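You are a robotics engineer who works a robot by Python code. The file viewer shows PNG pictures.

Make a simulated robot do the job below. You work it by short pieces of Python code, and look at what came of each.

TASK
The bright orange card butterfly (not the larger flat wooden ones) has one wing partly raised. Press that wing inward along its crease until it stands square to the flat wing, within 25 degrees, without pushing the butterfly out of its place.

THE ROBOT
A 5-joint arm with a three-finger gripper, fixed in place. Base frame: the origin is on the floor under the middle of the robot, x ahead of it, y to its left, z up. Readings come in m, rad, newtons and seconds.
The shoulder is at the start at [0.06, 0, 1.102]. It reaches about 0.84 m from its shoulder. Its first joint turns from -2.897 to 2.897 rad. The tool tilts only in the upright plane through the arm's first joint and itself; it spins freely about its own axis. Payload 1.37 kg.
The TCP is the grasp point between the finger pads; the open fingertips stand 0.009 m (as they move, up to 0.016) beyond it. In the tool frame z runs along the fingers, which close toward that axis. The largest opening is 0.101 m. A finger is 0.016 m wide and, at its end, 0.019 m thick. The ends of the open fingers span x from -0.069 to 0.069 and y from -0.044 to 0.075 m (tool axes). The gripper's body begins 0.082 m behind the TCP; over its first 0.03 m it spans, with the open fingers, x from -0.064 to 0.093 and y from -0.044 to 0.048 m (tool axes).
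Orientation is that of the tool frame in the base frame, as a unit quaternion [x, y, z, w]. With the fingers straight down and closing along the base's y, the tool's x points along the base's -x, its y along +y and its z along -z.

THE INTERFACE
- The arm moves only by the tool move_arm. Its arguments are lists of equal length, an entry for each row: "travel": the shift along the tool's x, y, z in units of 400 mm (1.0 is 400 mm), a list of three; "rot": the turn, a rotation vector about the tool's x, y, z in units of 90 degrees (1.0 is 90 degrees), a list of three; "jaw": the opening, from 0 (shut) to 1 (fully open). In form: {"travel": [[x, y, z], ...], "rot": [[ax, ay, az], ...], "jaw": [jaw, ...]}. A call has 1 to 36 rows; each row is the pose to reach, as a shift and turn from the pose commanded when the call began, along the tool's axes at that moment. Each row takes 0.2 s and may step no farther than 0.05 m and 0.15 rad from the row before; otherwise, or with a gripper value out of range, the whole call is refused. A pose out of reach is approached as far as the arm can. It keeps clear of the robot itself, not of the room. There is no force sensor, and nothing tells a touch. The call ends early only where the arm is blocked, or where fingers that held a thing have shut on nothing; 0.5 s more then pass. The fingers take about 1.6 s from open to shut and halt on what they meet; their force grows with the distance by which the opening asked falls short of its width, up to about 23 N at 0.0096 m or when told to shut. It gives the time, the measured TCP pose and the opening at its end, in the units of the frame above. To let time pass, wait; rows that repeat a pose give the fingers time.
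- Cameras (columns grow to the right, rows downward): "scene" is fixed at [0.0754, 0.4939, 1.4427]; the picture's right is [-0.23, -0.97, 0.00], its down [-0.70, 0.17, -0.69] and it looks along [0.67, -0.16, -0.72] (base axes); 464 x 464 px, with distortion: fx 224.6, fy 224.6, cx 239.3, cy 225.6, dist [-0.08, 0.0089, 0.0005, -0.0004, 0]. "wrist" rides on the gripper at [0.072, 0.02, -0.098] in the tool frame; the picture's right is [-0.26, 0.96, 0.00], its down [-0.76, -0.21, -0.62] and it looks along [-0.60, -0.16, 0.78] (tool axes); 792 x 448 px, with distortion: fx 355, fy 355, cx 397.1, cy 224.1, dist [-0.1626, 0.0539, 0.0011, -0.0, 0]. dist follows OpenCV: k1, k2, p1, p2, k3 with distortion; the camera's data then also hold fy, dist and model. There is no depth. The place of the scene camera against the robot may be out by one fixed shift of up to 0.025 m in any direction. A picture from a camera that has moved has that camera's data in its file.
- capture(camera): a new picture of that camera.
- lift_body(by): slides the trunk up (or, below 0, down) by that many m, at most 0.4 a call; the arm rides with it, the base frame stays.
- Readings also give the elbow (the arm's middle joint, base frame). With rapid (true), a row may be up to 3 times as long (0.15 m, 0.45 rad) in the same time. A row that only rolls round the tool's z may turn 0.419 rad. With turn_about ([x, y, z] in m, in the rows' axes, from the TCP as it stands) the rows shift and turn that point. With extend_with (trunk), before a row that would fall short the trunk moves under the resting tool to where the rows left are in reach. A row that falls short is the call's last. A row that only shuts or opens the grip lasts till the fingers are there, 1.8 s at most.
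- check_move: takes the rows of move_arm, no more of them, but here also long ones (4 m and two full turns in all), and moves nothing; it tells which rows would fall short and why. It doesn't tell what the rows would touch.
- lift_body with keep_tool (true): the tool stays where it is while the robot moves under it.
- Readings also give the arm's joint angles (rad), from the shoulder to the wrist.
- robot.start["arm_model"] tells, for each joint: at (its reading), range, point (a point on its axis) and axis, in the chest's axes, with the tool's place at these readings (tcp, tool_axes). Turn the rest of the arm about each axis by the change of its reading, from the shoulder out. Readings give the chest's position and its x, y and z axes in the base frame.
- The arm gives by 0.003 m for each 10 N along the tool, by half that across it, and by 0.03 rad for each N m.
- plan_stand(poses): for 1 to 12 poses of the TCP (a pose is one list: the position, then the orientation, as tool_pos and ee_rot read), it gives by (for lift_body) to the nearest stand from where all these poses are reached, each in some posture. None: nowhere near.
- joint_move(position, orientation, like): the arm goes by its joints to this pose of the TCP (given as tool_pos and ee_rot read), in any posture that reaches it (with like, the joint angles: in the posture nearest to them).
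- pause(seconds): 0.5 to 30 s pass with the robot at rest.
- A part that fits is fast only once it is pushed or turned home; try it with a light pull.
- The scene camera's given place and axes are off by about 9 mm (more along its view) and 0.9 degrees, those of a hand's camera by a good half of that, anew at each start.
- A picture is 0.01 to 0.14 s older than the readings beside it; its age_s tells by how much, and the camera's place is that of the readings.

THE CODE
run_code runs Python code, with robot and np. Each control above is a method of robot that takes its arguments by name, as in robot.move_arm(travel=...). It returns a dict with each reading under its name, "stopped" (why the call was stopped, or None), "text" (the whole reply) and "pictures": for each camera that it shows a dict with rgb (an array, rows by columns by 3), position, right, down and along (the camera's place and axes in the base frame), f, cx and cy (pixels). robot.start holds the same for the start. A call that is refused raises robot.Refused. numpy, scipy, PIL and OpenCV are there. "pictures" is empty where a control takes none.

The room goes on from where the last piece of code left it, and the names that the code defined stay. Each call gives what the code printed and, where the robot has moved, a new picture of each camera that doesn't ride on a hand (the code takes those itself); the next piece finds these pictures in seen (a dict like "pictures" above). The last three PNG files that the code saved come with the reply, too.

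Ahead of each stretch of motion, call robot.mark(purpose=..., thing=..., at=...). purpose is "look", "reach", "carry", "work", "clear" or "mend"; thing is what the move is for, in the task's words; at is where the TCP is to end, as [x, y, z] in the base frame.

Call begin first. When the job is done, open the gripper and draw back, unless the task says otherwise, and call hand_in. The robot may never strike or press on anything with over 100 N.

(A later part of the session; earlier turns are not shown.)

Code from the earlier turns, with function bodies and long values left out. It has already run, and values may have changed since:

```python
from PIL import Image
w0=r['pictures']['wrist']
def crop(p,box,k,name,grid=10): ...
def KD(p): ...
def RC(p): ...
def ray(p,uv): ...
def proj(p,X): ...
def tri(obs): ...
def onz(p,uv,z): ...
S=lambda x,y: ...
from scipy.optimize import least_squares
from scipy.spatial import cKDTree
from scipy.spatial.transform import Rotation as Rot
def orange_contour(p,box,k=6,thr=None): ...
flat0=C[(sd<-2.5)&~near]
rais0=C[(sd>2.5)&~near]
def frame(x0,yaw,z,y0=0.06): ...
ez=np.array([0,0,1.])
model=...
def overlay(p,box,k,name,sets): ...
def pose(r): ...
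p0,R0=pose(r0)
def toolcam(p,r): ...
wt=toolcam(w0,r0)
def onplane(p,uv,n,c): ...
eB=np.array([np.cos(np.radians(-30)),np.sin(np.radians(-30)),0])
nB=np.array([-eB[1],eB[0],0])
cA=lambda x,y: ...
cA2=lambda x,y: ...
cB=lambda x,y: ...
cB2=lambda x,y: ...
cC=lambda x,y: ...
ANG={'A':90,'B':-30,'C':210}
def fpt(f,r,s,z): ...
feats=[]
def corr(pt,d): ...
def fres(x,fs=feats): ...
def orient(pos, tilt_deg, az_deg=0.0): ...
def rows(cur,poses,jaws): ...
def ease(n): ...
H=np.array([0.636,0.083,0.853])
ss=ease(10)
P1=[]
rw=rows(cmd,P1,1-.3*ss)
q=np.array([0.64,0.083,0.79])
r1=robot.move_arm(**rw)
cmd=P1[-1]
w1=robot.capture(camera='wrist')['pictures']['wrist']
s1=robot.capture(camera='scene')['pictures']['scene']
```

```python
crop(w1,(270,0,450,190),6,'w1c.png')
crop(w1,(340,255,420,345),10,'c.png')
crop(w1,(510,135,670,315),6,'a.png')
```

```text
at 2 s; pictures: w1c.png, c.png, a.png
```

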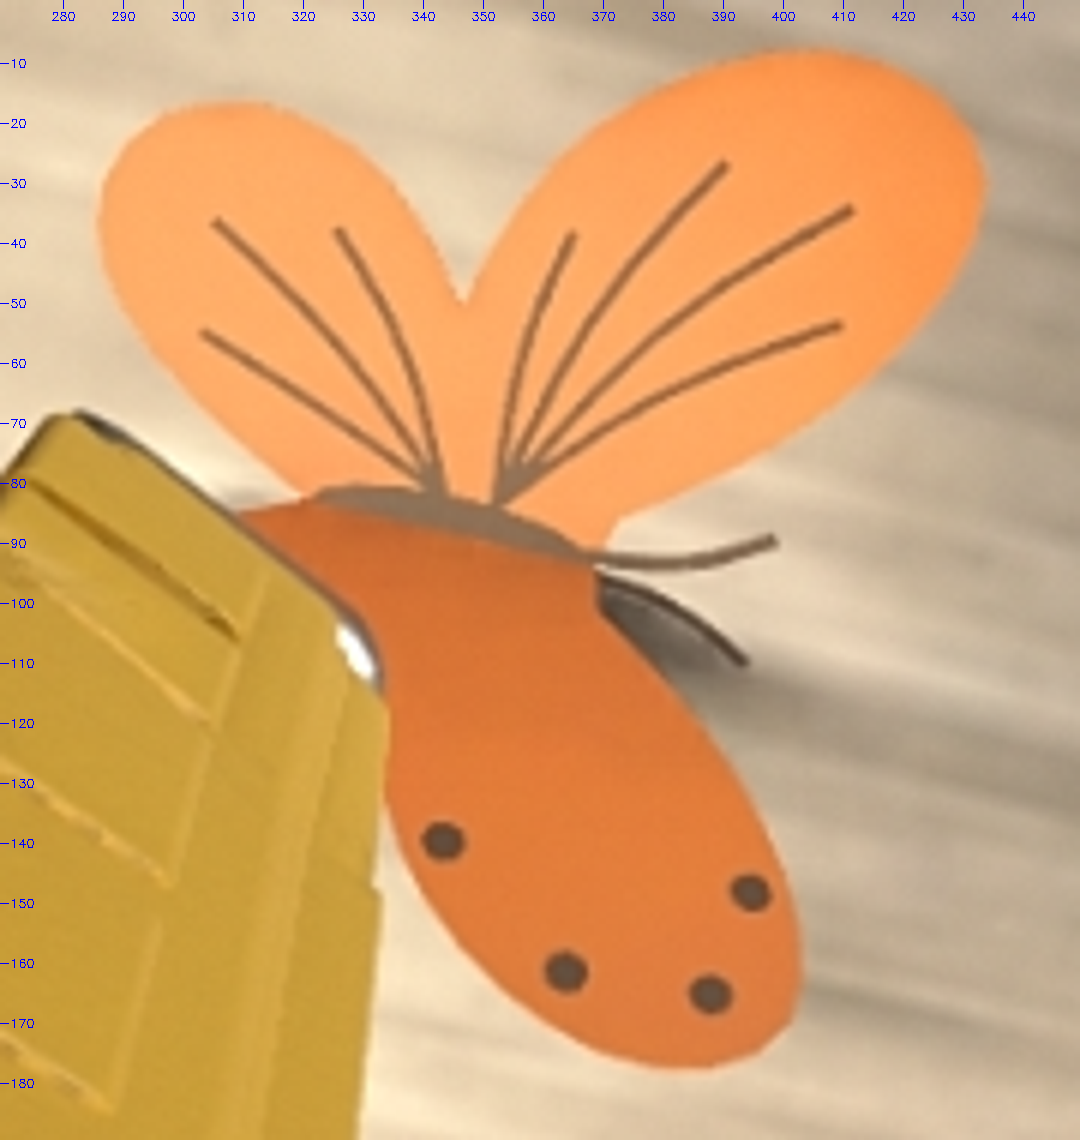

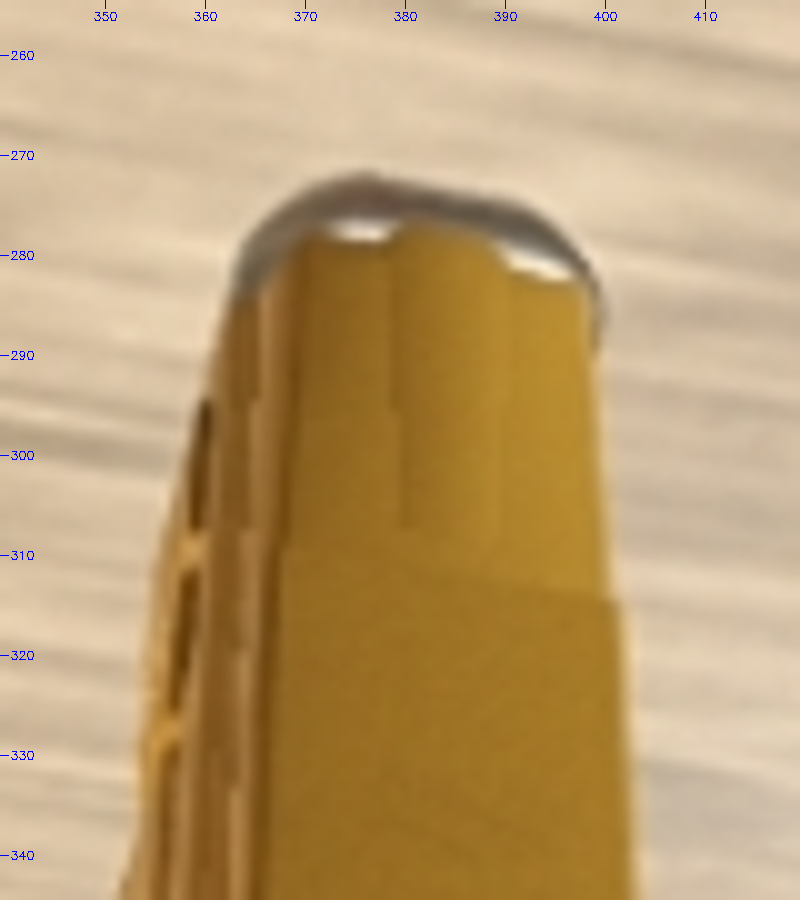

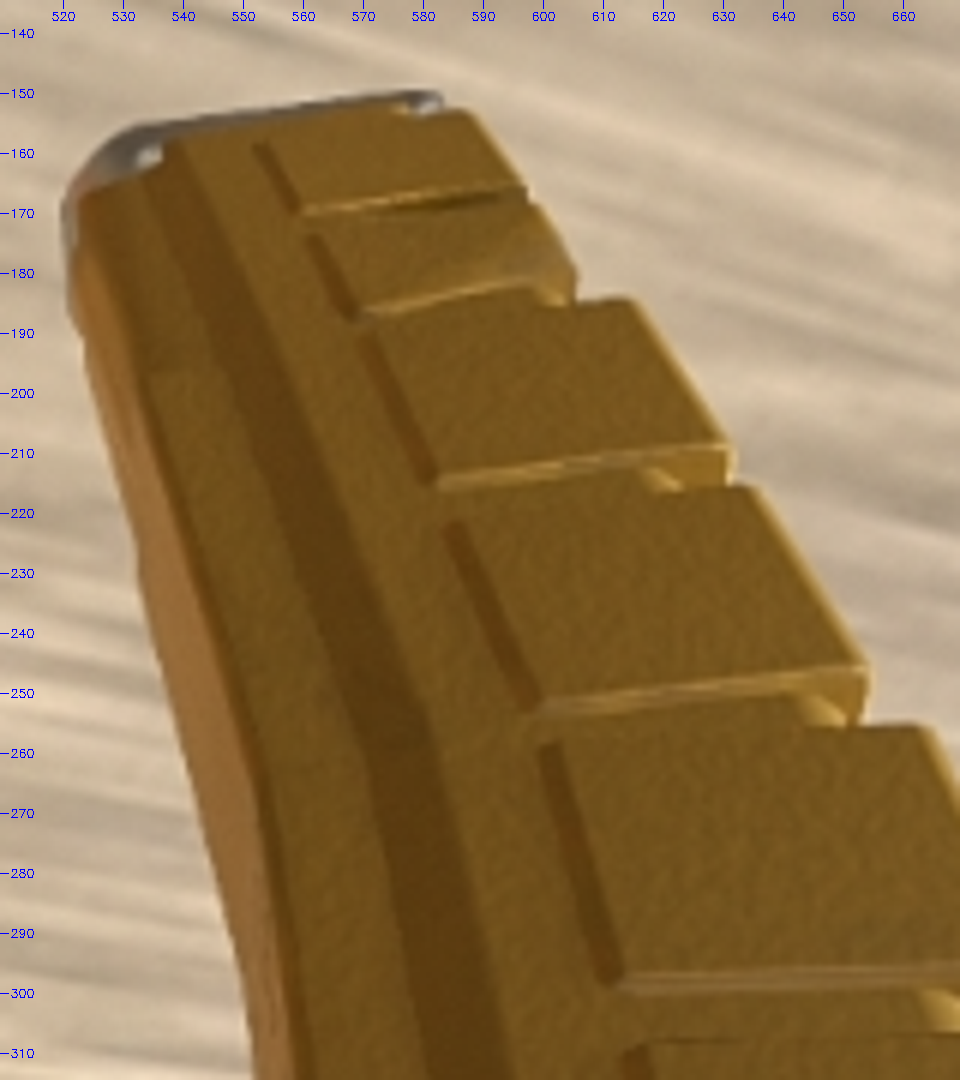

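```python
c0=lambda x,y:(445+x/9-.5,140+y/9-.5); c1=lambda x,y:(270+x/6-.5,y/6-.5)
V0=np.array([c0(*a) for a in [(245,524),(228,455),(323,425),(498,352),(596,261),(703,244),(724,318),(727,470),(433,428)]])
V1=np.array([c1(*a) for a in [(203,332),(215,220),(337,229),(574,233),(727,163),(852,208),(842,324),(777,540),(465,305)]])
D0=np.array([c0(*a) for a in [(593,828),(727,889),(839,858),(832,762)]])
D1=np.array([c1(*a) for a in [(443,841),(566,972),(710,995),(751,893)]])
for a,b in zip(np.r_[V0,D0],np.r_[V1,D1]): print(tri([(w0,a),(w1,b)]))
dA=lambda x,y:(510+x/6-.5,135+y/6-.5); dC=lambda x,y:(340+x/10-.5,255+y/10-.5); h=lambda x,y:(x/2-.5,y/2-.5)
fe0=feats[:-2]+[[('A',-1,cA(180,66)),('B',1,cB(630,232)),('C',1,cC(372,202)),('C',-1,cC(503,220))],
   [('A',-1,cA(88,308)),('B',1,cB(708,510)),('C',-1,cC(543,370)),('C',1,cC(360,340))]]
fe1=[[('A',-1,dA(303,213)),('B',1,c1(238,638))],[('A',-1,dA(360,318)),('B',1,c1(215,728))],[('A',-1,dA(440,484)),('B',1,c1(172,885))],[('A',-1,dA(538,710)),('B',1,c1(113,1110))],
 [('A',-1,dA(622,982)),('B',1,h(566,472))],
 [('A',-1,dA(440,96)),('B',1,c1(75,413))],
 [('A',-1,dA(85,200)),('B',1,c1(385,705)),('C',1,dC(305,240)),('C',-1,dC(585,288))],
 [('A',-1,dA(150,372)),('B',1,c1(378,890)),('C',1,dC(288,548)),('C',-1,dC(615,602))]]
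FS=fe0+fe1
def toolpose_from_cam(p):
    R=RC(p)@np.linalg.inv(RC(wt));U,_,Vt=np.linalg.svd(R);R=U@Vt
    return p['position']-R@wt['position'],R
def camw(p,d,e=np.zeros(6)):
    t,R=toolpose_from_cam(p);c=corr(wt,d);R=Rot.from_rotvec(e[3:]).as_matrix()@R;t=t+e[:3]
    q=dict(p);q['position']=t+R@c['position']
    for k in('right','down','along'): q[k]=R@c[k]
    return q
def BA(views,useprior):
    nv=len(views)
    def un(x):
        d=x[:6];E=x[6:6+6*nv].reshape(-1,6);i=6+6*nv;zt=x[i];V=np.c_[x[i+1:i+19].reshape(-1,2),np.full(9,zt)];D=x[i+19:i+31].reshape(-1,3);return d,E,V,D,x[i+31:]
    def res(x):
        d,E,V,D,Fp=un(x);o=[fres(np.r_[d,Fp],FS)]
        for (p,v,dd),e in zip(views,E):
            c=camw(p,d,e);o+=[np.nan_to_num(proj(c,V)-v).ravel()/.5,np.nan_to_num(proj(c,D)-dd).ravel()/.25,e[:3]/.0007,e[3:]/.002]
        G=Fp.reshape(-1,3)
        if useprior:o.append([(G[11,0]-.075)/.002,(G[12,2]-.009)/.002])
        return np.concatenate(o)
    x0=[0]*(6+6*nv)+[.75]+list(onz(w0,V0,.75)[:,:2].ravel())+list(onz(w0,D0,.78).ravel())
    for fe in FS:
        X=onplane(wt,fe[0][2],(1,0,0),.008);x0+=[X[1],.008,X[2]]
    f=least_squares(res,x0,x_scale=.001,loss='soft_l1')
    d,E,V,D,Fp=un(f.x);sg=np.sqrt(np.diag(np.linalg.inv(f.jac.T@f.jac)))
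    print('cost',f.cost,'d',d,'sig',sg[:6]);print(E);print(V[[5,7,8]]);print(D);print(Fp.reshape(-1,3)[11:])
    return d,E,V,D,Fp.reshape(-1,3)
views=[(w0,V0,D0),(w1,V1,D1)]
b_free=BA(views,False);b_pr=BA(views,True)
```

```text
(array([0.6083, 0.0319, 0.7753]), [array([-0.4,  0.5]), array([ 1.2, -0.4])])
(array([0.5998, 0.0316, 0.7749]), [array([-0.3,  0.3]), array([ 0.9, -0.3])])
(array([0.5983, 0.0411, 0.7756]), [array([-0.4,  0.4]), array([ 1.1, -0.3])])
(array([0.5947, 0.0589, 0.7751]), [array([-0.5,  0.4]), array([ 1.2, -0.2])])
(array([0.587 , 0.0691, 0.775 ]), [array([-0.7,  0.4]), array([ 1.5, -0.2])])
(array([0.5878, 0.0793, 0.7749]), [array([-0.9,  0.5]), array([ 1.9, -0.1])])
(array([0.5963, 0.0807, 0.7754]), [array([-0.8,  0.4]), array([ 1.8, -0.1])])
(array([0.6141, 0.08  , 0.7756]), [array([-0.8,  0.4]), array([ 1.6, -0.2])])
(array([0.6019, 0.0517, 0.775 ]), [array([-0.5,  0.4]), array([ 1.2, -0.3])])
(array([0.6353, 0.0589, 0.8002]), [array([-0.4,  0.4]), array([ 1. , -0.4])])
(array([0.6402, 0.07  , 0.8075]), [array([-0.4,  0.4]), array([ 1.1, -0.4])])
(array([0.6397, 0.0811, 0.8069]), [array([-0.6,  0.4]), array([ 1.4, -0.3])])
(array([0.6347, 0.083 , 0.7986]), [array([-0.7,  0.4]), array([ 1.5, -0.3])])
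cost 11.084676701361223 d [-0.0034 -0.008  -0.      0.0031 -0.003  -0.0074] sig [0.0023 0.0006 0.005  0.0033 0.0043 0.0019]
[[ 0.0001 -0.0003  0.0001 -0.0003 -0.0003 -0.0005]
 [-0.0001  0.0003 -0.0001  0.0001  0.0001  0.0001]]
[[0.5965 0.074  0.7675]
 [0.6242 0.0751 0.7675]
 [0.6115 0.0456 0.7675]]
[[0.6473 0.0534 0.7917]
 [0.6527 0.0652 0.7987]
 [0.6522 0.0769 0.7981]
 [0.6464 0.0787 0.79  ]]
[[ 0.0796  0.0067 -0.0062]
 [ 0.0652  0.0057  0.0034]
 [ 0.0524  0.0064 -0.0174]
 [ 0.0476  0.0078 -0.0068]
 [ 0.0467  0.0084 -0.0168]
 [ 0.0454  0.0085 -0.0293]
 [ 0.0439  0.0084 -0.0425]
 [ 0.0414  0.0086 -0.0551]
 [ 0.0592  0.0067  0.0034]
 [ 0.0393  0.0059  0.0021]
 [ 0.0371  0.0065 -0.0154]]
cost 12.805715090659582 d [-0.0046 -0.0083  0.0065  0.0024 -0.0024 -0.0076] sig [0.0019 0.0006 0.0034 0.0032 0.0042 0.0019]
[[ 0.0001 -0.0001  0.0001 -0.0001 -0.0002 -0.0003]
 [-0.0001  0.0001 -0.0001  0.      0.0001  0.0001]]
[[0.5977 0.0742 0.7606]
 [0.6254 0.0754 0.7606]
 [0.6127 0.0458 0.7606]]
[[0.6486 0.0537 0.7848]
 [0.654  0.0655 0.7918]
 [0.6535 0.0772 0.7912]
 [0.6477 0.079  0.7831]]
[[ 0.078   0.0069 -0.0017]
 [ 0.064   0.0055  0.0083]
 [ 0.0515  0.0063 -0.0122]
 [ 0.0468  0.0077 -0.002 ]
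 [ 0.0459  0.0083 -0.0118]
 [ 0.0446  0.0084 -0.024 ]
 [ 0.0431  0.0083 -0.037 ]
 [ 0.0407  0.0085 -0.0494]
 [ 0.0581  0.0067  0.008 ]
 [ 0.0386  0.0058  0.0069]
 [ 0.0365  0.0064 -0.0102]]
at 2 s; pictures: none, as the robot has not moved
```

```python
dcal,E,V,D,G=b_pr
zt=V[0,2]
W0,W1=camw(w0,dcal,E[0]),camw(w1,dcal,E[1])
F=onz(W0,flat0,zt)
def res(q):
    return cKDTree(proj(W0,model(q)[0])).query(rais0[::3])[0]
f=least_squares(res,[.63,0,.95],x_scale=[.001,.02,.05],loss='soft_l1',f_scale=.5)
X,a,b=model(f.x);q0=f.x
print(q0[0],np.degrees(q0[1:]),np.sqrt(np.mean(f.fun**2)),b.max(),X[b.argmax()])
o,u,v=frame(q0[0],q0[1],zt)
print('dot angles',np.degrees(np.arctan2(D[:,2]-zt,(D-o)@v)))
hind=a<-.02;print('hind',b[hind].max(),X[hind][b[hind].argmax()])
print('top range',X[b>b.max()-.0005][:,1].min(),X[b>b.max()-.0005][:,1].max())
overlay(w1,(270,0,450,190),5,'o.png',[(proj(W1,X),(0,0,255)),(proj(W1,F),(0,255,0))])
```

```text
0.6315104214660837 [-0.0503 54.8914] 0.13905319849659178 0.045306642018768155 [0.6576 0.0723 0.7977]
dot angles [54.7498 54.1307 54.2605 54.2151]
hind 0.03081281840327674 [0.6492 0.0279 0.7858]
top range 0.0691391275161044 0.07636382939499602
at 2 s; pictures: o.png
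```

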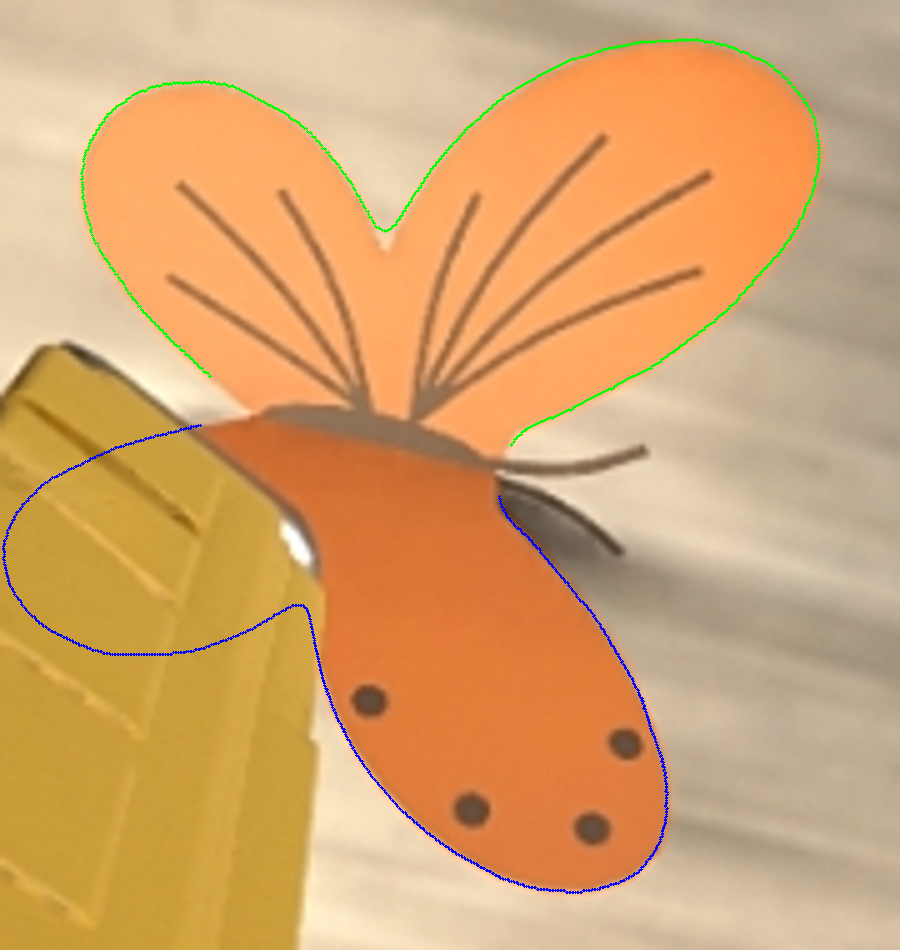

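```python
T=np.array([0.628,0.066,0.798])
ss=ease(6);P2=[]
for s_ in ss:
    q=H+(T-H)*s_;P2.append((q,orient(q,0,-.5+.5*s_)))
robot.mark(purpose='reach',thing='raised wing of the orange card butterfly',at=[float(x) for x in T])
r2=robot.move_arm(**rows(cmd,P2,[.7]*6));cmd=P2[-1]
print(r2['text'])
w2=robot.capture(camera='wrist')['pictures']['wrist']
W2=camw(w2,dcal);print(toolpose_from_cam(w2)[0])
overlay(w2,(220,20,580,340),3,'o.png',[(proj(W2,X[::4]),(0,0,255)),(proj(W2,F[::4]),(0,255,0))])
crop(w2,(290,40,520,300),4,'w2c.png',20)
```

```text
t: 4.7
tool_pos: [0.6277, 0.0662, 0.7997]
ee_rot: [-0.259, 0.966, -0.002, -0.002]
grip_width: 0.0702
joint angles: [-0.113, 1.311, 0.0, 0.864, 0.0, 0.969, -0.41]
elbow: [0.3923, 0.0418, 1.1558]
joints allow a turn about the tool's z of: [3.316, -2.443]
trunk travel left (down, up): [-0.501, 0.089]
chest position: [0.0009, 0.0008, 1.1002]
chest axes: [[1.0, 0.0, -0.0005], [0.0, 1.0, -0.0009], [0.0005, 0.0009, 1.0]]
[0.6288 0.0651 0.7988]
at 5 s; pictures: scene, o.png, w2c.png
```

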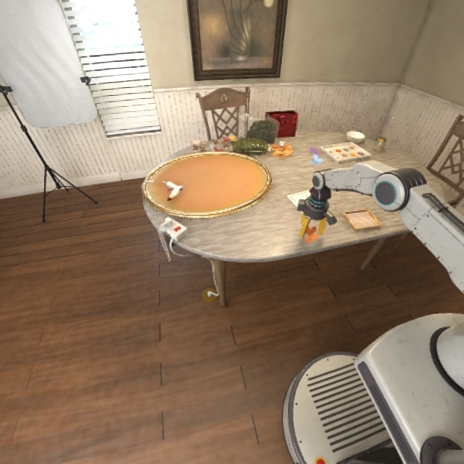

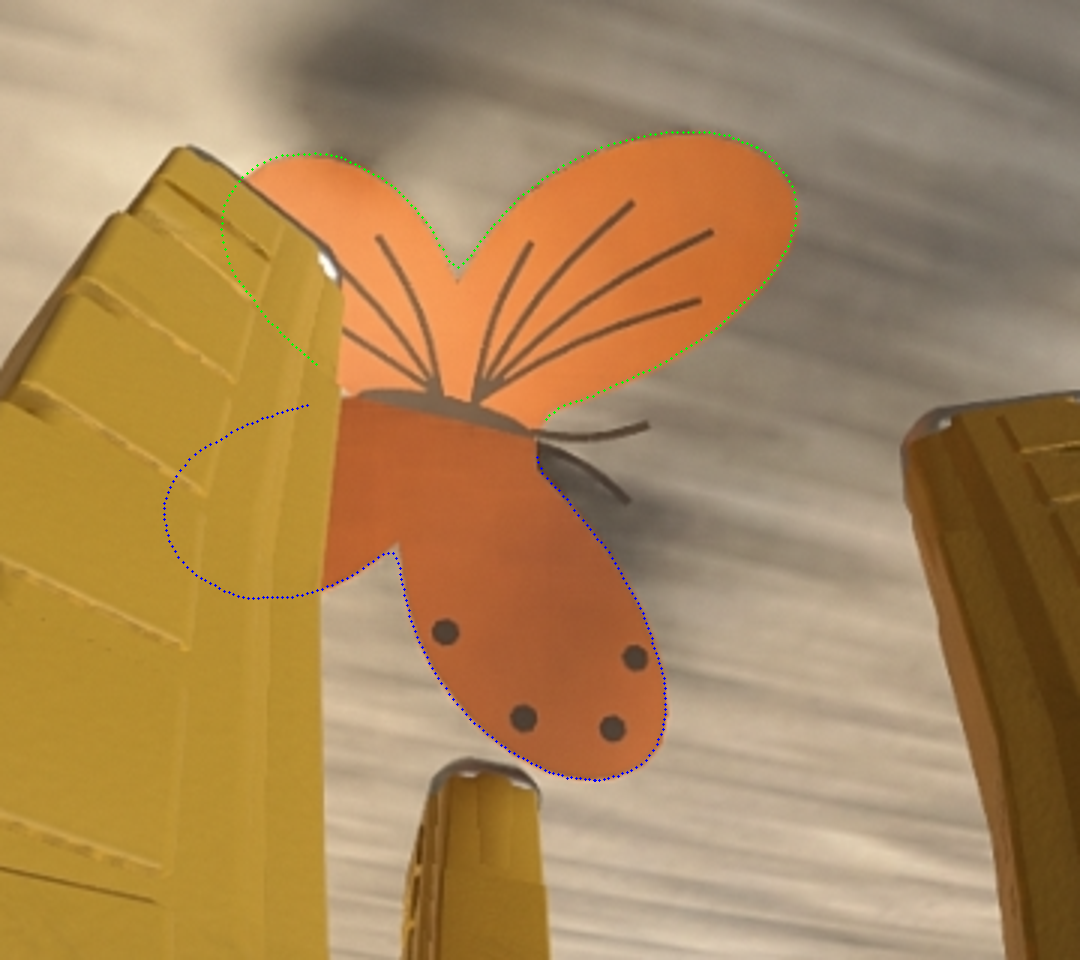

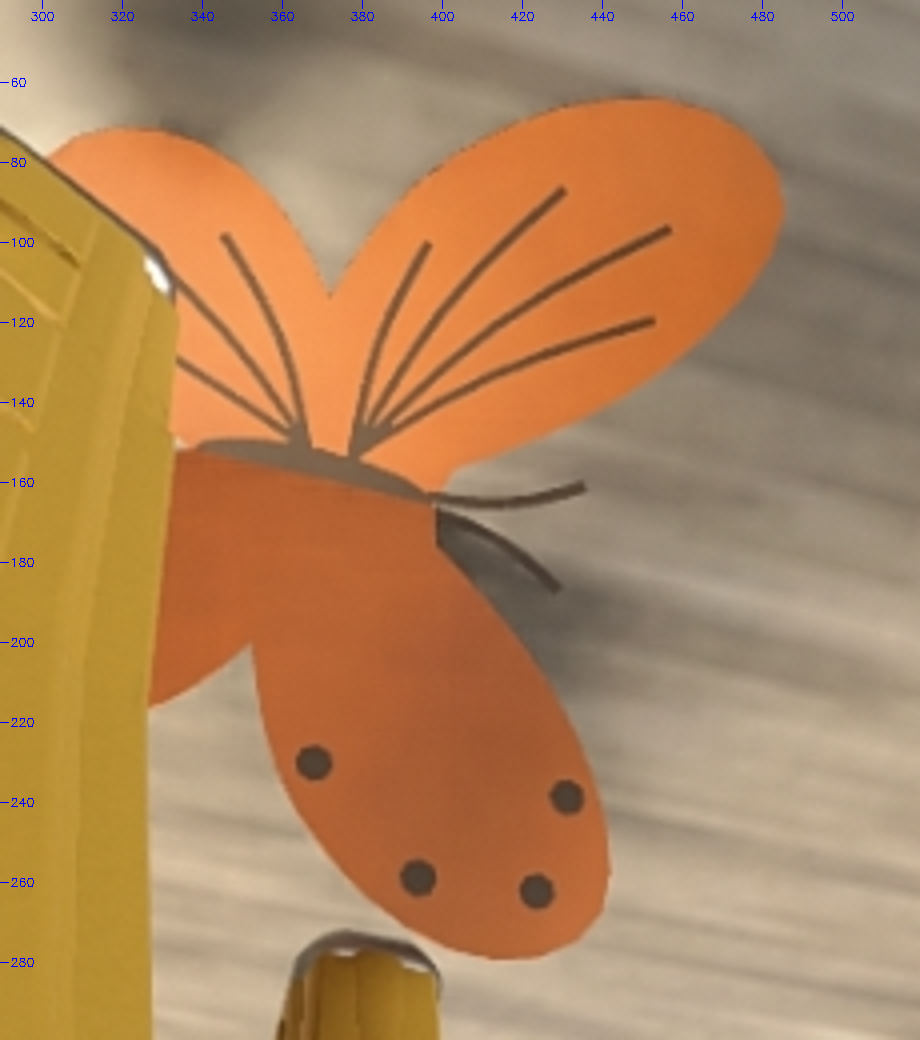

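```python
c2=lambda x,y:(290+x/4-.5,40+y/4-.5)
V2=np.array([(np.nan,np.nan)]*2+[c2(*a_) for a_ in [(224,234),(429,242),(565,189),(671,229),(655,321),(585,486),(330,297)]])
D2=np.array([c2(*a_) for a_ in [(314,762),(418,878),(537,891),(567,797)]])
views=[(w0,V0,D0),(w1,V1,D1),(w2,V2,D2)]
dcal,E,V,D,G=BA(views,True);zt=V[0,2]
W0=camw(w0,dcal,E[0]);W2=camw(w2,dcal,E[2]);F=onz(W0,flat0,zt)
f=least_squares(res,[.63,0,.95],x_scale=[.001,.02,.05],loss='soft_l1',f_scale=.5)
X,a,b=model(f.x);q0=f.x;o,u,v=frame(q0[0],q0[1],zt)
print(q0[0],np.degrees(q0[1:]),b.max(),X[b.argmax()],proj(W2,X[b.argmax()]))
t2,R2=toolpose_from_cam(w2)
for g in G[-2:]:
    for sg in(1,-1):
        P=t2+E[2,:3]+R2@fpt('C',g[0],sg*g[1],g[2]);print(P,proj(W2,P))
Da=(D-o)@u;Db=np.hypot((D-o)@v,D[:,2]-zt)
def bf(x):
    Rz=Rot.from_euler('z',x[2]).as_matrix();c=o-.01*u
    w=np.cos(x[3])*v+np.sin(x[3])*ez
    tf=lambda P:(P-c)@Rz.T+c+np.array([x[0],x[1],0])
    return tf(V),tf(o+Da[:,None]*u+Db[:,None]*w),tf(F),tf(o+a[:,None]*u+b[:,None]*w)
def measure(w,Vp,Dp,th=1.2):
    W=camw(w,dcal)
    def rs(x):
        m=bf(x);return np.r_[np.nan_to_num(proj(W,m[0])-Vp).ravel(),np.nan_to_num(proj(W,m[1])-Dp).ravel()]
    f=least_squares(rs,[0,0,0,th],x_scale=[.001,.001,.02,.02])
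    print('slide mm',f.x[:2]*1000,'yaw, angle',np.degrees(f.x[2:]),'rms',np.sqrt(np.mean(f.fun**2)));return f.x
measure(w2,V2,D2)
```

```text
cost 13.89553408408337 d [-0.0044 -0.0083  0.0063  0.0025 -0.0029 -0.0076] sig [0.0018 0.0006 0.0032 0.0031 0.0037 0.0018]
[[ 0.0001 -0.0001  0.0001 -0.0001 -0.0003 -0.0003]
 [-0.0002  0.0001 -0.     -0.0001  0.0001 -0.0001]
 [ 0.     -0.     -0.0001  0.0001 -0.      0.0002]]
[[0.5975 0.0742 0.7613]
 [0.6251 0.0753 0.7613]
 [0.6123 0.0457 0.7613]]
[[0.6481 0.0536 0.7855]
 [0.6534 0.0654 0.7929]
 [0.653  0.0771 0.792 ]
 [0.6473 0.0789 0.7838]]
[[ 0.0782  0.0069 -0.0017]
 [ 0.0642  0.0056  0.0083]
 [ 0.0516  0.0063 -0.0122]
 [ 0.0469  0.0077 -0.0019]
 [ 0.046   0.0083 -0.0118]
 [ 0.0447  0.0084 -0.024 ]
 [ 0.0432  0.0083 -0.037 ]
 [ 0.0408  0.0085 -0.0494]
 [ 0.0583  0.0067  0.0081]
 [ 0.0387  0.0058  0.0069]
 [ 0.0365  0.0064 -0.0103]]
0.6312044424411256 [-0.0414 54.9702] 0.04525538013856464 [0.6572 0.0722 0.7984] [408.8451 279.4878]
[0.6675 0.0593 0.7917] [370.4952 278.2574]
[0.6675 0.0709 0.7917] [398.3773 283.3778]
[0.6654 0.0587 0.8089] [367.5028 308.846 ]
[0.6653 0.0715 0.8089] [401.4892 314.5614]
slide mm [-0.0046  0.0154] yaw, angle [-0.048 54.766] rms 0.09158902337146592
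at 5 s; pictures: none, as the robot has not moved
```

```python
L=0.0452;th0=np.radians(55)
Tc=T+np.array([-.008,0,0])
def arc(deg):
    t=np.radians(deg);return Tc+L*np.array([np.cos(t)-np.cos(th0),0,np.sin(t)-np.sin(th0)])
pts=[T+np.array([-d_,0,0]) for d_ in(.002,.005,.008)]+[arc(d_) for d_ in(58,61,64,67,70)]
P3=[(q,orient(q,0)) for q in pts]
robot.mark(purpose='work',thing='raised wing of the orange card butterfly',at=[float(x) for x in pts[-1]])
r3=robot.move_arm(**rows(cmd,P3,[.7]*len(P3)));cmd=P3[-1]
print(r3['text'])
w3=robot.capture(camera='wrist')['pictures']['wrist']
W3=camw(w3,dcal);print(toolpose_from_cam(w3)[0],pts[-1])
m=bf([0,0,0,np.radians(70)])
overlay(w3,(220,40,580,360),3,'o.png',[(proj(W3,m[3][::4]),(0,0,255)),(proj(W3,F[::4]),(0,255,0))])
crop(w3,(290,60,520,320),4,'w3c.png',20)
```

```text
t: 6.6
tool_pos: [0.6092, 0.0655, 0.8037]
ee_rot: [-0.258, 0.966, 0.0, 0.0]
grip_width: 0.0702
joint angles: [-0.117, 1.229, 0.0, 1.045, 0.0, 0.869, -0.407]
elbow: [0.3882, 0.0386, 1.1822]
joints allow a turn about the tool's z of: [3.316, -2.443]
trunk travel left (down, up): [-0.501, 0.089]
chest position: [0.0008, 0.0008, 1.1002]
chest axes: [[1.0, 0.0, -0.0005], [0.0, 1.0, -0.0009], [0.0005, 0.0009, 1.0]]
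[0.6111 0.065  0.8034] [0.6095 0.066  0.8034]
at 7 s; pictures: scene, o.png, w3c.png
```

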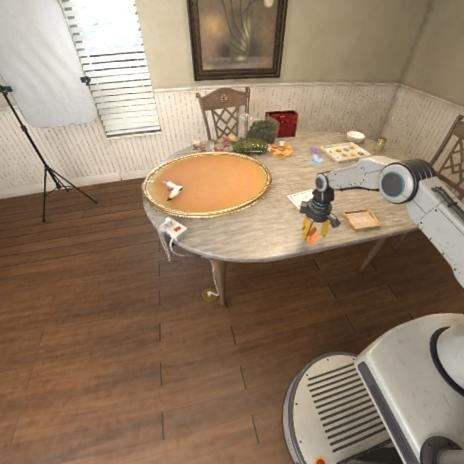

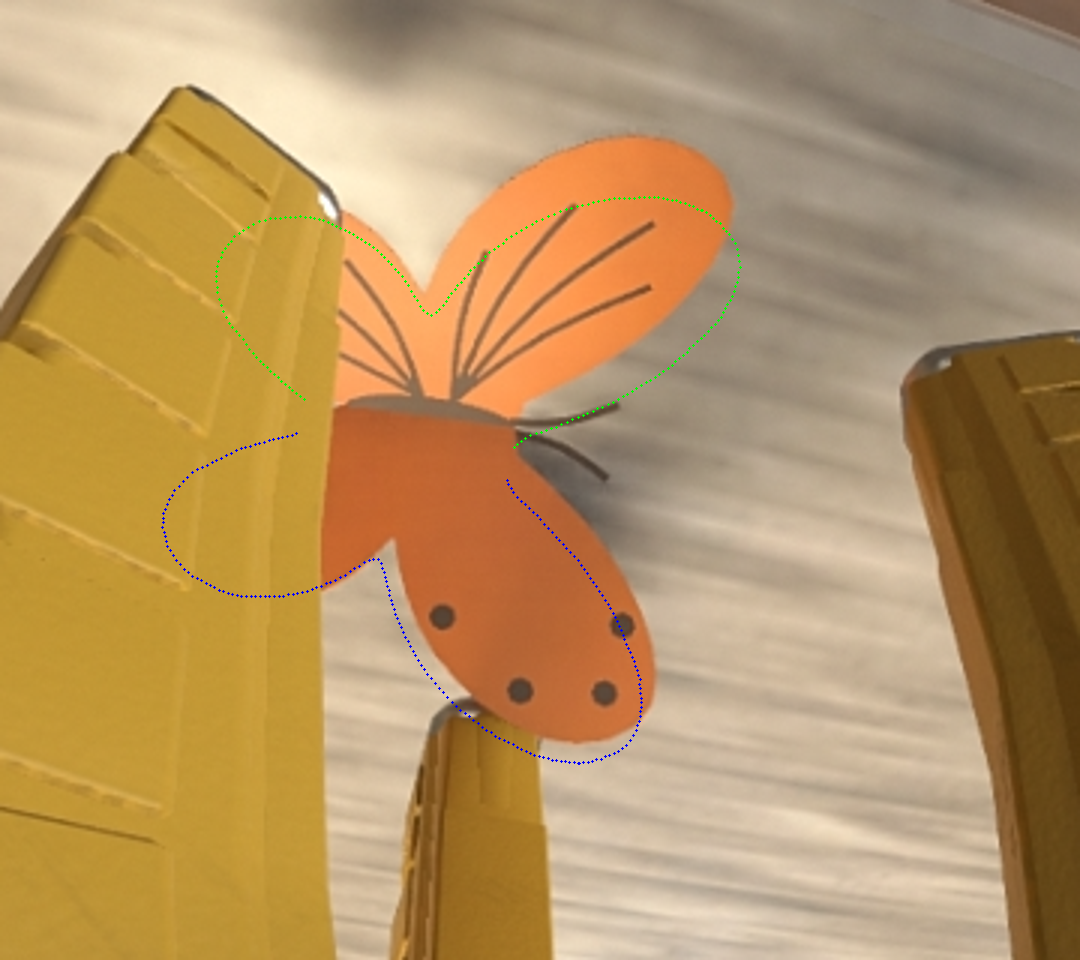

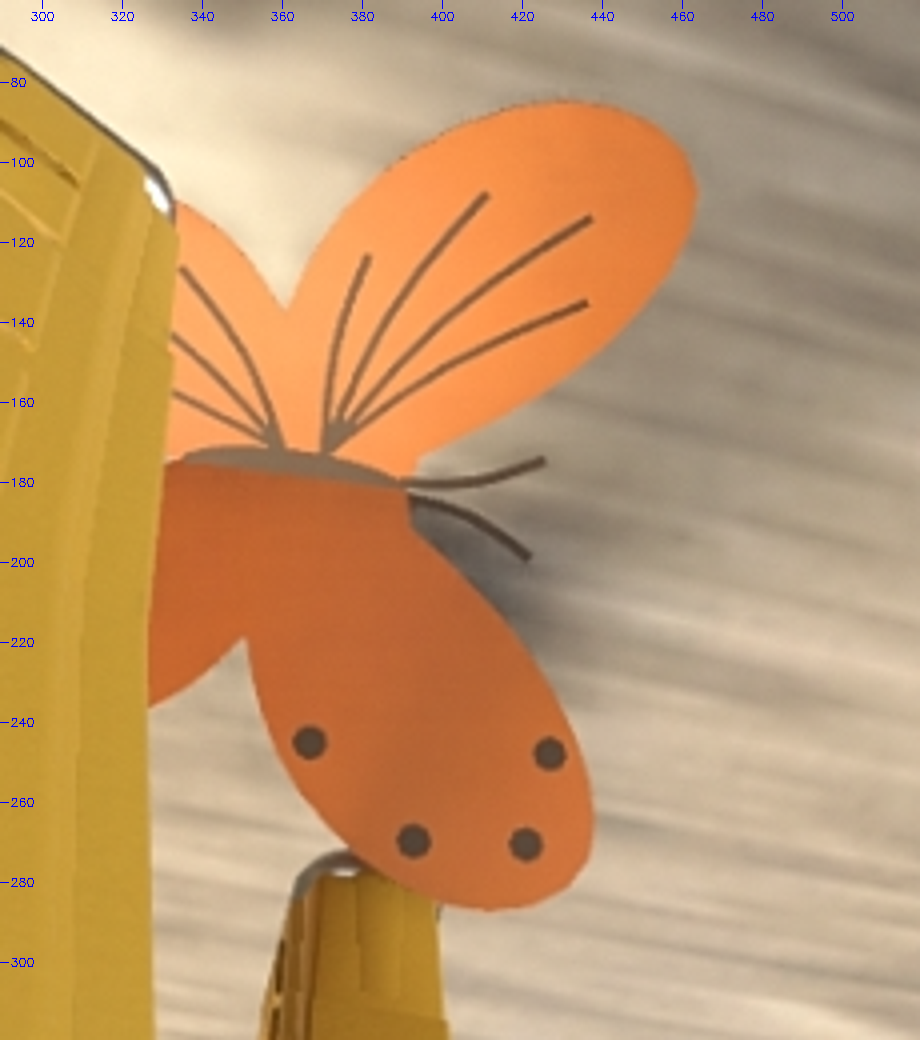

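```python
c3=lambda x,y:(290+x/4-.5,60+y/4-.5)
V3=np.array([(np.nan,np.nan)]*2+[c3(*a_) for a_ in [(181,267),(369,255),(488,194),(592,218),(588,302),(545,461),(286,311)]])
D3=np.array([c3(*a_) for a_ in [(310,743),(414,841),(526,844),(549,753)]])
x3=measure(w3,V3,D3)
m=bf(x3);print(m[3][b.argmax()])
t3,R3=toolpose_from_cam(w3)
for g in G[-2:]:
    for sg in(1,-1):
        P=t3+R3@fpt('C',g[0],sg*g[1],g[2]);print(P)
overlay(w3,(220,40,580,360),3,'o.png',[(proj(W3,m[3][::4]),(0,0,255)),(proj(W3,m[2][::4]),(0,255,0))])
```

```text
slide mm [-5.3597 -0.0569] yaw, angle [ 6.1369 55.2541] rms 0.19776264197942348
[0.6491 0.0748 0.7985]
[0.6498 0.0593 0.7964]
[0.6497 0.071  0.7964]
[0.6476 0.0587 0.8136]
[0.6476 0.0716 0.8136]
at 7 s; pictures: o.png
```

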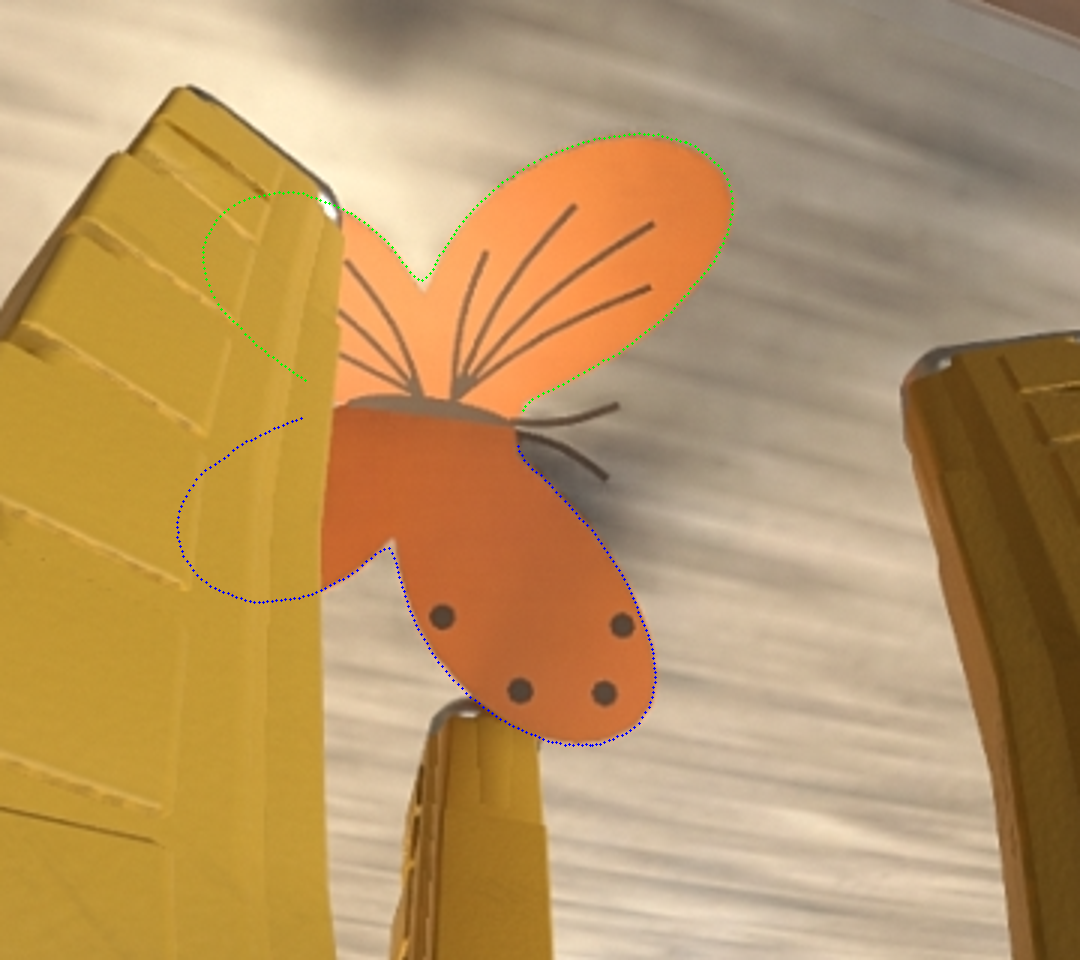

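```python
print(G[:12])
ct=corr(wt,dcal)
def rzB(uv,s=.008):
    X_=onplane(ct,uv,nB,s);return np.array([X_@eB,X_[2]])
def rzA(uv,s=.008):
    X_=onplane(ct,uv,(1,0,0),s);return X_[1:]
opn=np.array([rzB(fe[1][2]) for fe in feats[:7]]+[rzB(fe[1][2],.007) for fe in feats[7:12]])
mid=np.array([rzB(fe[1][2]) for fe in fe1[:5]]+[rzB(h(556,620)),rzB(h(556,822))]+[rzB(q,.007) for q in (h(550,157),h(492,225),h(452,295),h(402,398),c1(75,413))])
print(np.c_[opn,mid])
def rigid(P,Q):
    p,q=P.mean(0),Q.mean(0);A=(P-p)@[1,1j];B=(Q-q)@[1,1j];an=np.angle(np.sum(B*A.conj()));e=np.exp(1j*an)
    c=(q@[1,1j]-e*(p@[1,1j]))/(1-e);return np.degrees(an),c,np.abs(B-e*A).max()
print(rigid(opn[[0,1,2,7,8,11]],mid[[0,1,2,7,8,11]]),rigid(opn[[3,9]],mid[[3,9]]),rigid(opn[[4,10]],mid[[4,10]]),rigid(opn[[5,6]],mid[[5,6]]))
print('inner face A .7',[rzA(q,.007) for q in(dA(85,205),dA(145,372),dA(262,790),dA(305,1070),h(1133,750),h(1138,890))])
print('inner face B .7',[rzB(q,.007) for q in(c1(388,710),c1(382,890),h(655,440),h(660,700),h(685,890))])
print('inner face B 1',[rzB(q,.007) for q in(cB(665,310),cB(712,510),cB(800,1140),h(667,890))])
print('cap B .7',[rzB(q,.006) for q in(c1(75,410),c1(240,510),c1(355,605),c1(380,660))])
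print('cap A .7',[rzA(q,.006) for q in(dA(440,92),dA(280,106),dA(135,124),dA(80,165))])
print('cap B 1',[rzB(q,.006) for q in(cB(328,60),cB(480,143),cB(625,222),cB(655,275))])
```

```text
[[ 0.0641  0.0078 -0.0074]
 [ 0.0606  0.008  -0.0161]
 [ 0.0558  0.0081 -0.0275]
 [ 0.0505  0.0082 -0.0399]
 [ 0.0457  0.0082 -0.0513]
 [ 0.0404  0.0082 -0.0635]
 [ 0.0355  0.0083 -0.075 ]
 [ 0.0749  0.0069 -0.0113]
 [ 0.0674  0.0074 -0.0316]
 [ 0.0621  0.0073 -0.0439]
 [ 0.0581  0.0073 -0.0557]
 [ 0.0782  0.0069 -0.0017]]
[[ 0.0641 -0.0078  0.0469 -0.0029]
 [ 0.0606 -0.0159  0.0459 -0.0113]
 [ 0.0558 -0.0272  0.0446 -0.0234]
 [ 0.0506 -0.0396  0.0431 -0.0366]
 [ 0.0456 -0.0511  0.0406 -0.0489]
 [ 0.0403 -0.0633  0.0377 -0.0618]
 [ 0.0354 -0.0749  0.0342 -0.0745]
 [ 0.0749 -0.0115  0.0578 -0.0012]
 [ 0.0675 -0.0311  0.0572 -0.0236]
 [ 0.0622 -0.0436  0.0557 -0.0372]
 [ 0.0581 -0.0555  0.0538 -0.0509]
 [ 0.0782 -0.002   0.0583  0.0071]]
(np.float64(18.39925740663145), np.complex128(0.0385529771782698-0.059126942458321785j), np.float64(0.0013022630917641628)) (np.float64(16.098140241872493), np.complex128(0.03625006909628641-0.06395745711082056j), np.float64(0.00015212382542973606)) (np.float64(10.892718049110998), np.complex128(0.031905571614769514-0.07616363105168177j), np.float64(6.269403285243467e-05)) (np.float64(7.5969371790628095), np.complex128(0.029884357169646054-0.08321514485978744j), np.float64(0.00022484449787652192))
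inner face A .7 [array([0.0376, 0.0043]), array([ 0.0362, -0.0107]), array([ 0.0329, -0.037 ]), array([ 0.0303, -0.0493]), array([ 0.0273, -0.062 ]), array([ 0.0241, -0.0733])]
inner face B .7 [array([0.0391, 0.0042]), array([ 0.0365, -0.011 ]), array([ 0.0331, -0.0371]), array([ 0.0278, -0.063 ]), array([ 0.0238, -0.0753])]
inner face B 1 [array([0.0593, 0.0012]), array([ 0.0515, -0.0132]), array([ 0.0373, -0.0459]), array([ 0.0252, -0.0757])]
cap B .7 [array([0.0585, 0.0099]), array([0.0497, 0.014 ]), array([0.0424, 0.0144]), array([0.0401, 0.0109])]
cap A .7 [array([0.0589, 0.0096]), array([0.0506, 0.0115]), array([0.0429, 0.0128]), array([0.0389, 0.0098])]
cap B 1 [array([0.0789, 0.0007]), array([0.0719, 0.0049]), array([0.0644, 0.0094]), array([0.0612, 0.0064])]
at 7 s; pictures: none, as the robot has not moved
```

```python
from scipy.spatial import ConvexHull
from matplotlib.path import Path
prof=np.array([(0.033,-0.037,.007),(0.0387,0.008,.0065),(0.040,0.011,.006),(0.043,0.0135,.005),(0.058,0.0103,.005),(0.0595,0.007,.007),(0.057,-0.037,.008),(0.043,0.008,.008),(0.04,-0.037,.008)])
def finger(fn,jaw,rot=None):
    an=np.radians((0.7-jaw)*.1003/.025*17 if rot is None else rot);c=.035-.059j
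    z=(prof[:,0]+1j*prof[:,1]-c)*np.exp(1j*an)+c
    return np.array([fpt(fn,k.real,sg*s_,k.imag) for k,s_ in zip(z,prof[:,2]) for sg in(1,-1)])
def sdist(P,Q):
    e=ConvexHull(P).equations;d=(Q@e[:,:3].T+e[:,3]).max(1);return d.min(),Q[d.argmin()]
def bframe(x):
    Rz=Rot.from_euler('z',x[2]).as_matrix();c=o-.01*u
    return (o-c)@Rz.T+c+np.array([x[0],x[1],0]),Rz@u,Rz@v
def pinpose(pin,tilt,az,jaw,rot=None):
    q=pin+np.array([.03,.03,.02]);Bf=finger('B',jaw,rot)
    for _ in range(5):
        R=orient(q,tilt,az);Pw=Bf@R.T;k=Pw[8].copy();k[2]=Pw[:,2].min();q=pin-k
    return q,R
def sim(jaw,az,pa,pb,tilts,x=x3,rot=None):
    ob,ub,vb=bframe(x);pin=ob+pa*ub-pb*vb;th=x[3]
    print('jaw',jaw,'az',az,'pin',pin,'margin',np.hypot(a-pa,b-pb).min())
    for t in tilts:
        q,R=pinpose(pin,t,az,jaw,rot);Fw={k:q+finger(k,jaw,rot)@R.T for k in'ABC'}
        while True:
            Wg=bf([x[0],x[1],x[2],th])[3][::4]
            base=ob+((Wg-ob)@ub).clip(-.025,0)[:,None]*ub
            Wg=np.vstack([base+(Wg-base)*k for k in np.linspace(0,1,15)])
            dC_,pc=sdist(Fw['C'],Wg)
            if dC_>0.0005:break
            th+=.005
        print(t,q,'th %.1f'%np.degrees(th),'dC %.4f'%dC_,'at',R.T@(pc-q),'a %.3f'%((pc-ob)@ub),'dA %.4f dB %.4f'%(sdist(Fw['A'],Wg)[0],sdist(Fw['B'],Wg)[0]),'zA %.4f zC %.4f'%(Fw['A'][:,2].min()-zt,Fw['C'][:,2].min()-zt))
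sim(.5,-4,-.030,.022,[10,20,30,35,40,45])
sim(.45,-4,-.029,.022,[8,10,20,30,35,40,45])
sim(.42,-4,-.028,.022,[8,10,20,30,35,40])
```

```text
Traceback (most recent call last):
  File "code19", line 3, in <module>
    from matplotlib.path import Path
ModuleNotFoundError: No module named 'matplotlib'
at 7 s; pictures: none, as the robot has not moved
```

```python
prof=np.array([(0.033,-0.037,.007),(0.0387,0.008,.0065),(0.040,0.011,.006),(0.043,0.0135,.005),(0.058,0.0103,.005),(0.0595,0.007,.007),(0.057,-0.037,.008),(0.043,0.008,.008),(0.04,-0.037,.008)])
def finger(fn,jaw,rot=None):
    an=np.radians((0.7-jaw)*.1003/.025*17 if rot is None else rot);c=.035-.059j
    z=(prof[:,0]+1j*prof[:,1]-c)*np.exp(1j*an)+c
    return np.array([fpt(fn,k.real,sg*s_,k.imag) for k,s_ in zip(z,prof[:,2]) for sg in(1,-1)])
def sdist(P,Q):
    e=ConvexHull(P).equations;d=(Q@e[:,:3].T+e[:,3]).max(1);return d.min(),Q[d.argmin()]
def bframe(x):
    Rz=Rot.from_euler('z',x[2]).as_matrix();c=o-.01*u
    return (o-c)@Rz.T+c+np.array([x[0],x[1],0]),Rz@u,Rz@v
def pinpose(pin,tilt,az,jaw,rot=None):
    q=pin+np.array([.03,.03,.02]);Bf=finger('B',jaw,rot)
    for _ in range(5):
        R=orient(q,tilt,az);Pw=Bf@R.T;k=Pw[8].copy();k[2]=Pw[:,2].min();q=pin-k
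    return q,R
def sim(jaw,az,pa,pb,tilts,x=x3,rot=None):
    ob,ub,vb=bframe(x);pin=ob+pa*ub-pb*vb;th=x[3]
    print('jaw',jaw,'az',az,'pin',pin,'margin',np.hypot(a-pa,b-pb).min())
    for t in tilts:
        q,R=pinpose(pin,t,az,jaw,rot);Fw={k:q+finger(k,jaw,rot)@R.T for k in'ABC'}
        while True:
            Wg=bf([x[0],x[1],x[2],th])[3][::4]
            base=ob+((Wg-ob)@ub).clip(-.025,0)[:,None]*ub
            Wg=np.vstack([base+(Wg-base)*k for k in np.linspace(0,1,15)])
            dC_,pc=sdist(Fw['C'],Wg)
            if dC_>0.0005 or th>2.5:break
            th+=.005
        print(t,q,'th %.1f'%np.degrees(th),'dC %.4f'%dC_,'at',R.T@(pc-q),'a %.3f'%((pc-ob)@ub),'dA %.4f dB %.4f'%(sdist(Fw['A'],Wg)[0],sdist(Fw['B'],Wg)[0]),'zA %.4f zC %.4f'%(Fw['A'][:,2].min()-zt,Fw['C'][:,2].min()-zt))
sim(.5,-4,-.030,.022,[10,20,30,35,40,45])
sim(.45,-4,-.029,.022,[8,10,20,30,35,40,45])
sim(.42,-4,-.028,.022,[8,10,20,30,35,40])
```

```text
jaw 0.5 az -4 pin [0.6061 0.0277 0.7613] margin 0.008172633545117693
10 [0.6304 0.0586 0.7801] th 55.3 dC 0.0048 at [-0.0227 -0.0014 -0.0132] a 0.004 dA 0.0065 dB 0.0050 zA 0.0020 zC 0.0099
20 [0.627  0.058  0.7847] th 55.3 dC 0.0009 at [-0.0235 -0.0052 -0.0026] a 0.001 dA 0.0073 dB 0.0068 zA 0.0041 zC 0.0191
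30 [0.623  0.0571 0.7886] th 59.6 dC 0.0005 at [-0.0229 -0.0055  0.0047] a -0.001 dA 0.0077 dB 0.0089 zA 0.0065 zC 0.0279
35 [0.6208 0.0566 0.7904] th 59.6 dC 0.0008 at [-0.0228 -0.0055  0.0096] a -0.001 dA 0.0088 dB 0.0103 zA 0.0078 zC 0.0320
40 [0.6186 0.0559 0.7921] th 59.6 dC 0.0034 at [-0.0228 -0.0047  0.0143] a -0.001 dA 0.0096 dB 0.0117 zA 0.0093 zC 0.0359
45 [0.6162 0.0551 0.7937] th 59.6 dC 0.0069 at [-0.0228 -0.0031  0.019 ] a -0.001 dA 0.0106 dB 0.0133 zA 0.0110 zC 0.0398
jaw 0.45 az -4 pin [0.606  0.0287 0.7613] margin 0.007903822876524982
8 [0.6285 0.0561 0.779 ] th 55.3 dC 0.0013 at [-0.0218 -0.004  -0.0128] a -0.001 dA 0.0041 dB 0.0051 zA 0.0014 zC 0.0079
10 [0.6279 0.056  0.7798] th 55.8 dC 0.0006 at [-0.0219 -0.0046 -0.0111] a -0.001 dA 0.0044 dB 0.0055 zA 0.0017 zC 0.0096
20 [0.6245 0.0554 0.7839] th 64.4 dC 0.0006 at [-0.021  -0.0046 -0.0064] a -0.002 dA 0.0043 dB 0.0072 zA 0.0035 zC 0.0176
30 [0.6206 0.0546 0.7874] th 71.3 dC 0.0005 at [-0.0201 -0.0043 -0.001 ] a -0.002 dA 0.0048 dB 0.0086 zA 0.0056 zC 0.0251
35 [0.6186 0.0542 0.7889] th 74.2 dC 0.0005 at [-0.02   -0.0037  0.0017] a -0.002 dA 0.0049 dB 0.0092 zA 0.0067 zC 0.0286
40 [0.6164 0.0536 0.7903] th 76.2 dC 0.0006 at [-0.0193 -0.0035  0.0052] a -0.003 dA 0.0055 dB 0.0098 zA 0.0080 zC 0.0320
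45 [0.6142 0.0529 0.7918] th 76.2 dC 0.0013 at [-0.0189 -0.0032  0.0098] a -0.004 dA 0.0069 dB 0.0111 zA 0.0098 zC 0.0355
jaw 0.42 az -4 pin [0.6059 0.0297 0.7613] margin 0.00752531410877267
8 [0.6269 0.0549 0.7787] th 59.0 dC 0.0006 at [-0.0209 -0.0039 -0.0138] a -0.002 dA 0.0031 dB 0.0055 zA 0.0013 zC 0.0079
10 [0.6263 0.0548 0.7796] th 61.0 dC 0.0006 at [-0.0208 -0.0039 -0.0131] a -0.002 dA 0.0031 dB 0.0059 zA 0.0016 zC 0.0094
20 [0.623  0.0543 0.7833] th 70.2 dC 0.0006 at [-0.0196 -0.0038 -0.0086] a -0.002 dA 0.0035 dB 0.0071 zA 0.0032 zC 0.0166
30 [0.6192 0.0536 0.7865] th 77.6 dC 0.0005 at [-0.0192 -0.003  -0.0041] a -0.002 dA 0.0037 dB 0.0083 zA 0.0051 zC 0.0234
35 [0.6172 0.0531 0.7879] th 80.8 dC 0.0005 at [-0.0185 -0.003  -0.0012] a -0.003 dA 0.0041 dB 0.0087 zA 0.0062 zC 0.0267
40 [0.6151 0.0526 0.7891] th 83.3 dC 0.0006 at [-0.0177 -0.0028  0.0018] a -0.004 dA 0.0046 dB 0.0093 zA 0.0074 zC 0.0297
at 7 s; pictures: none, as the robot has not moved
```

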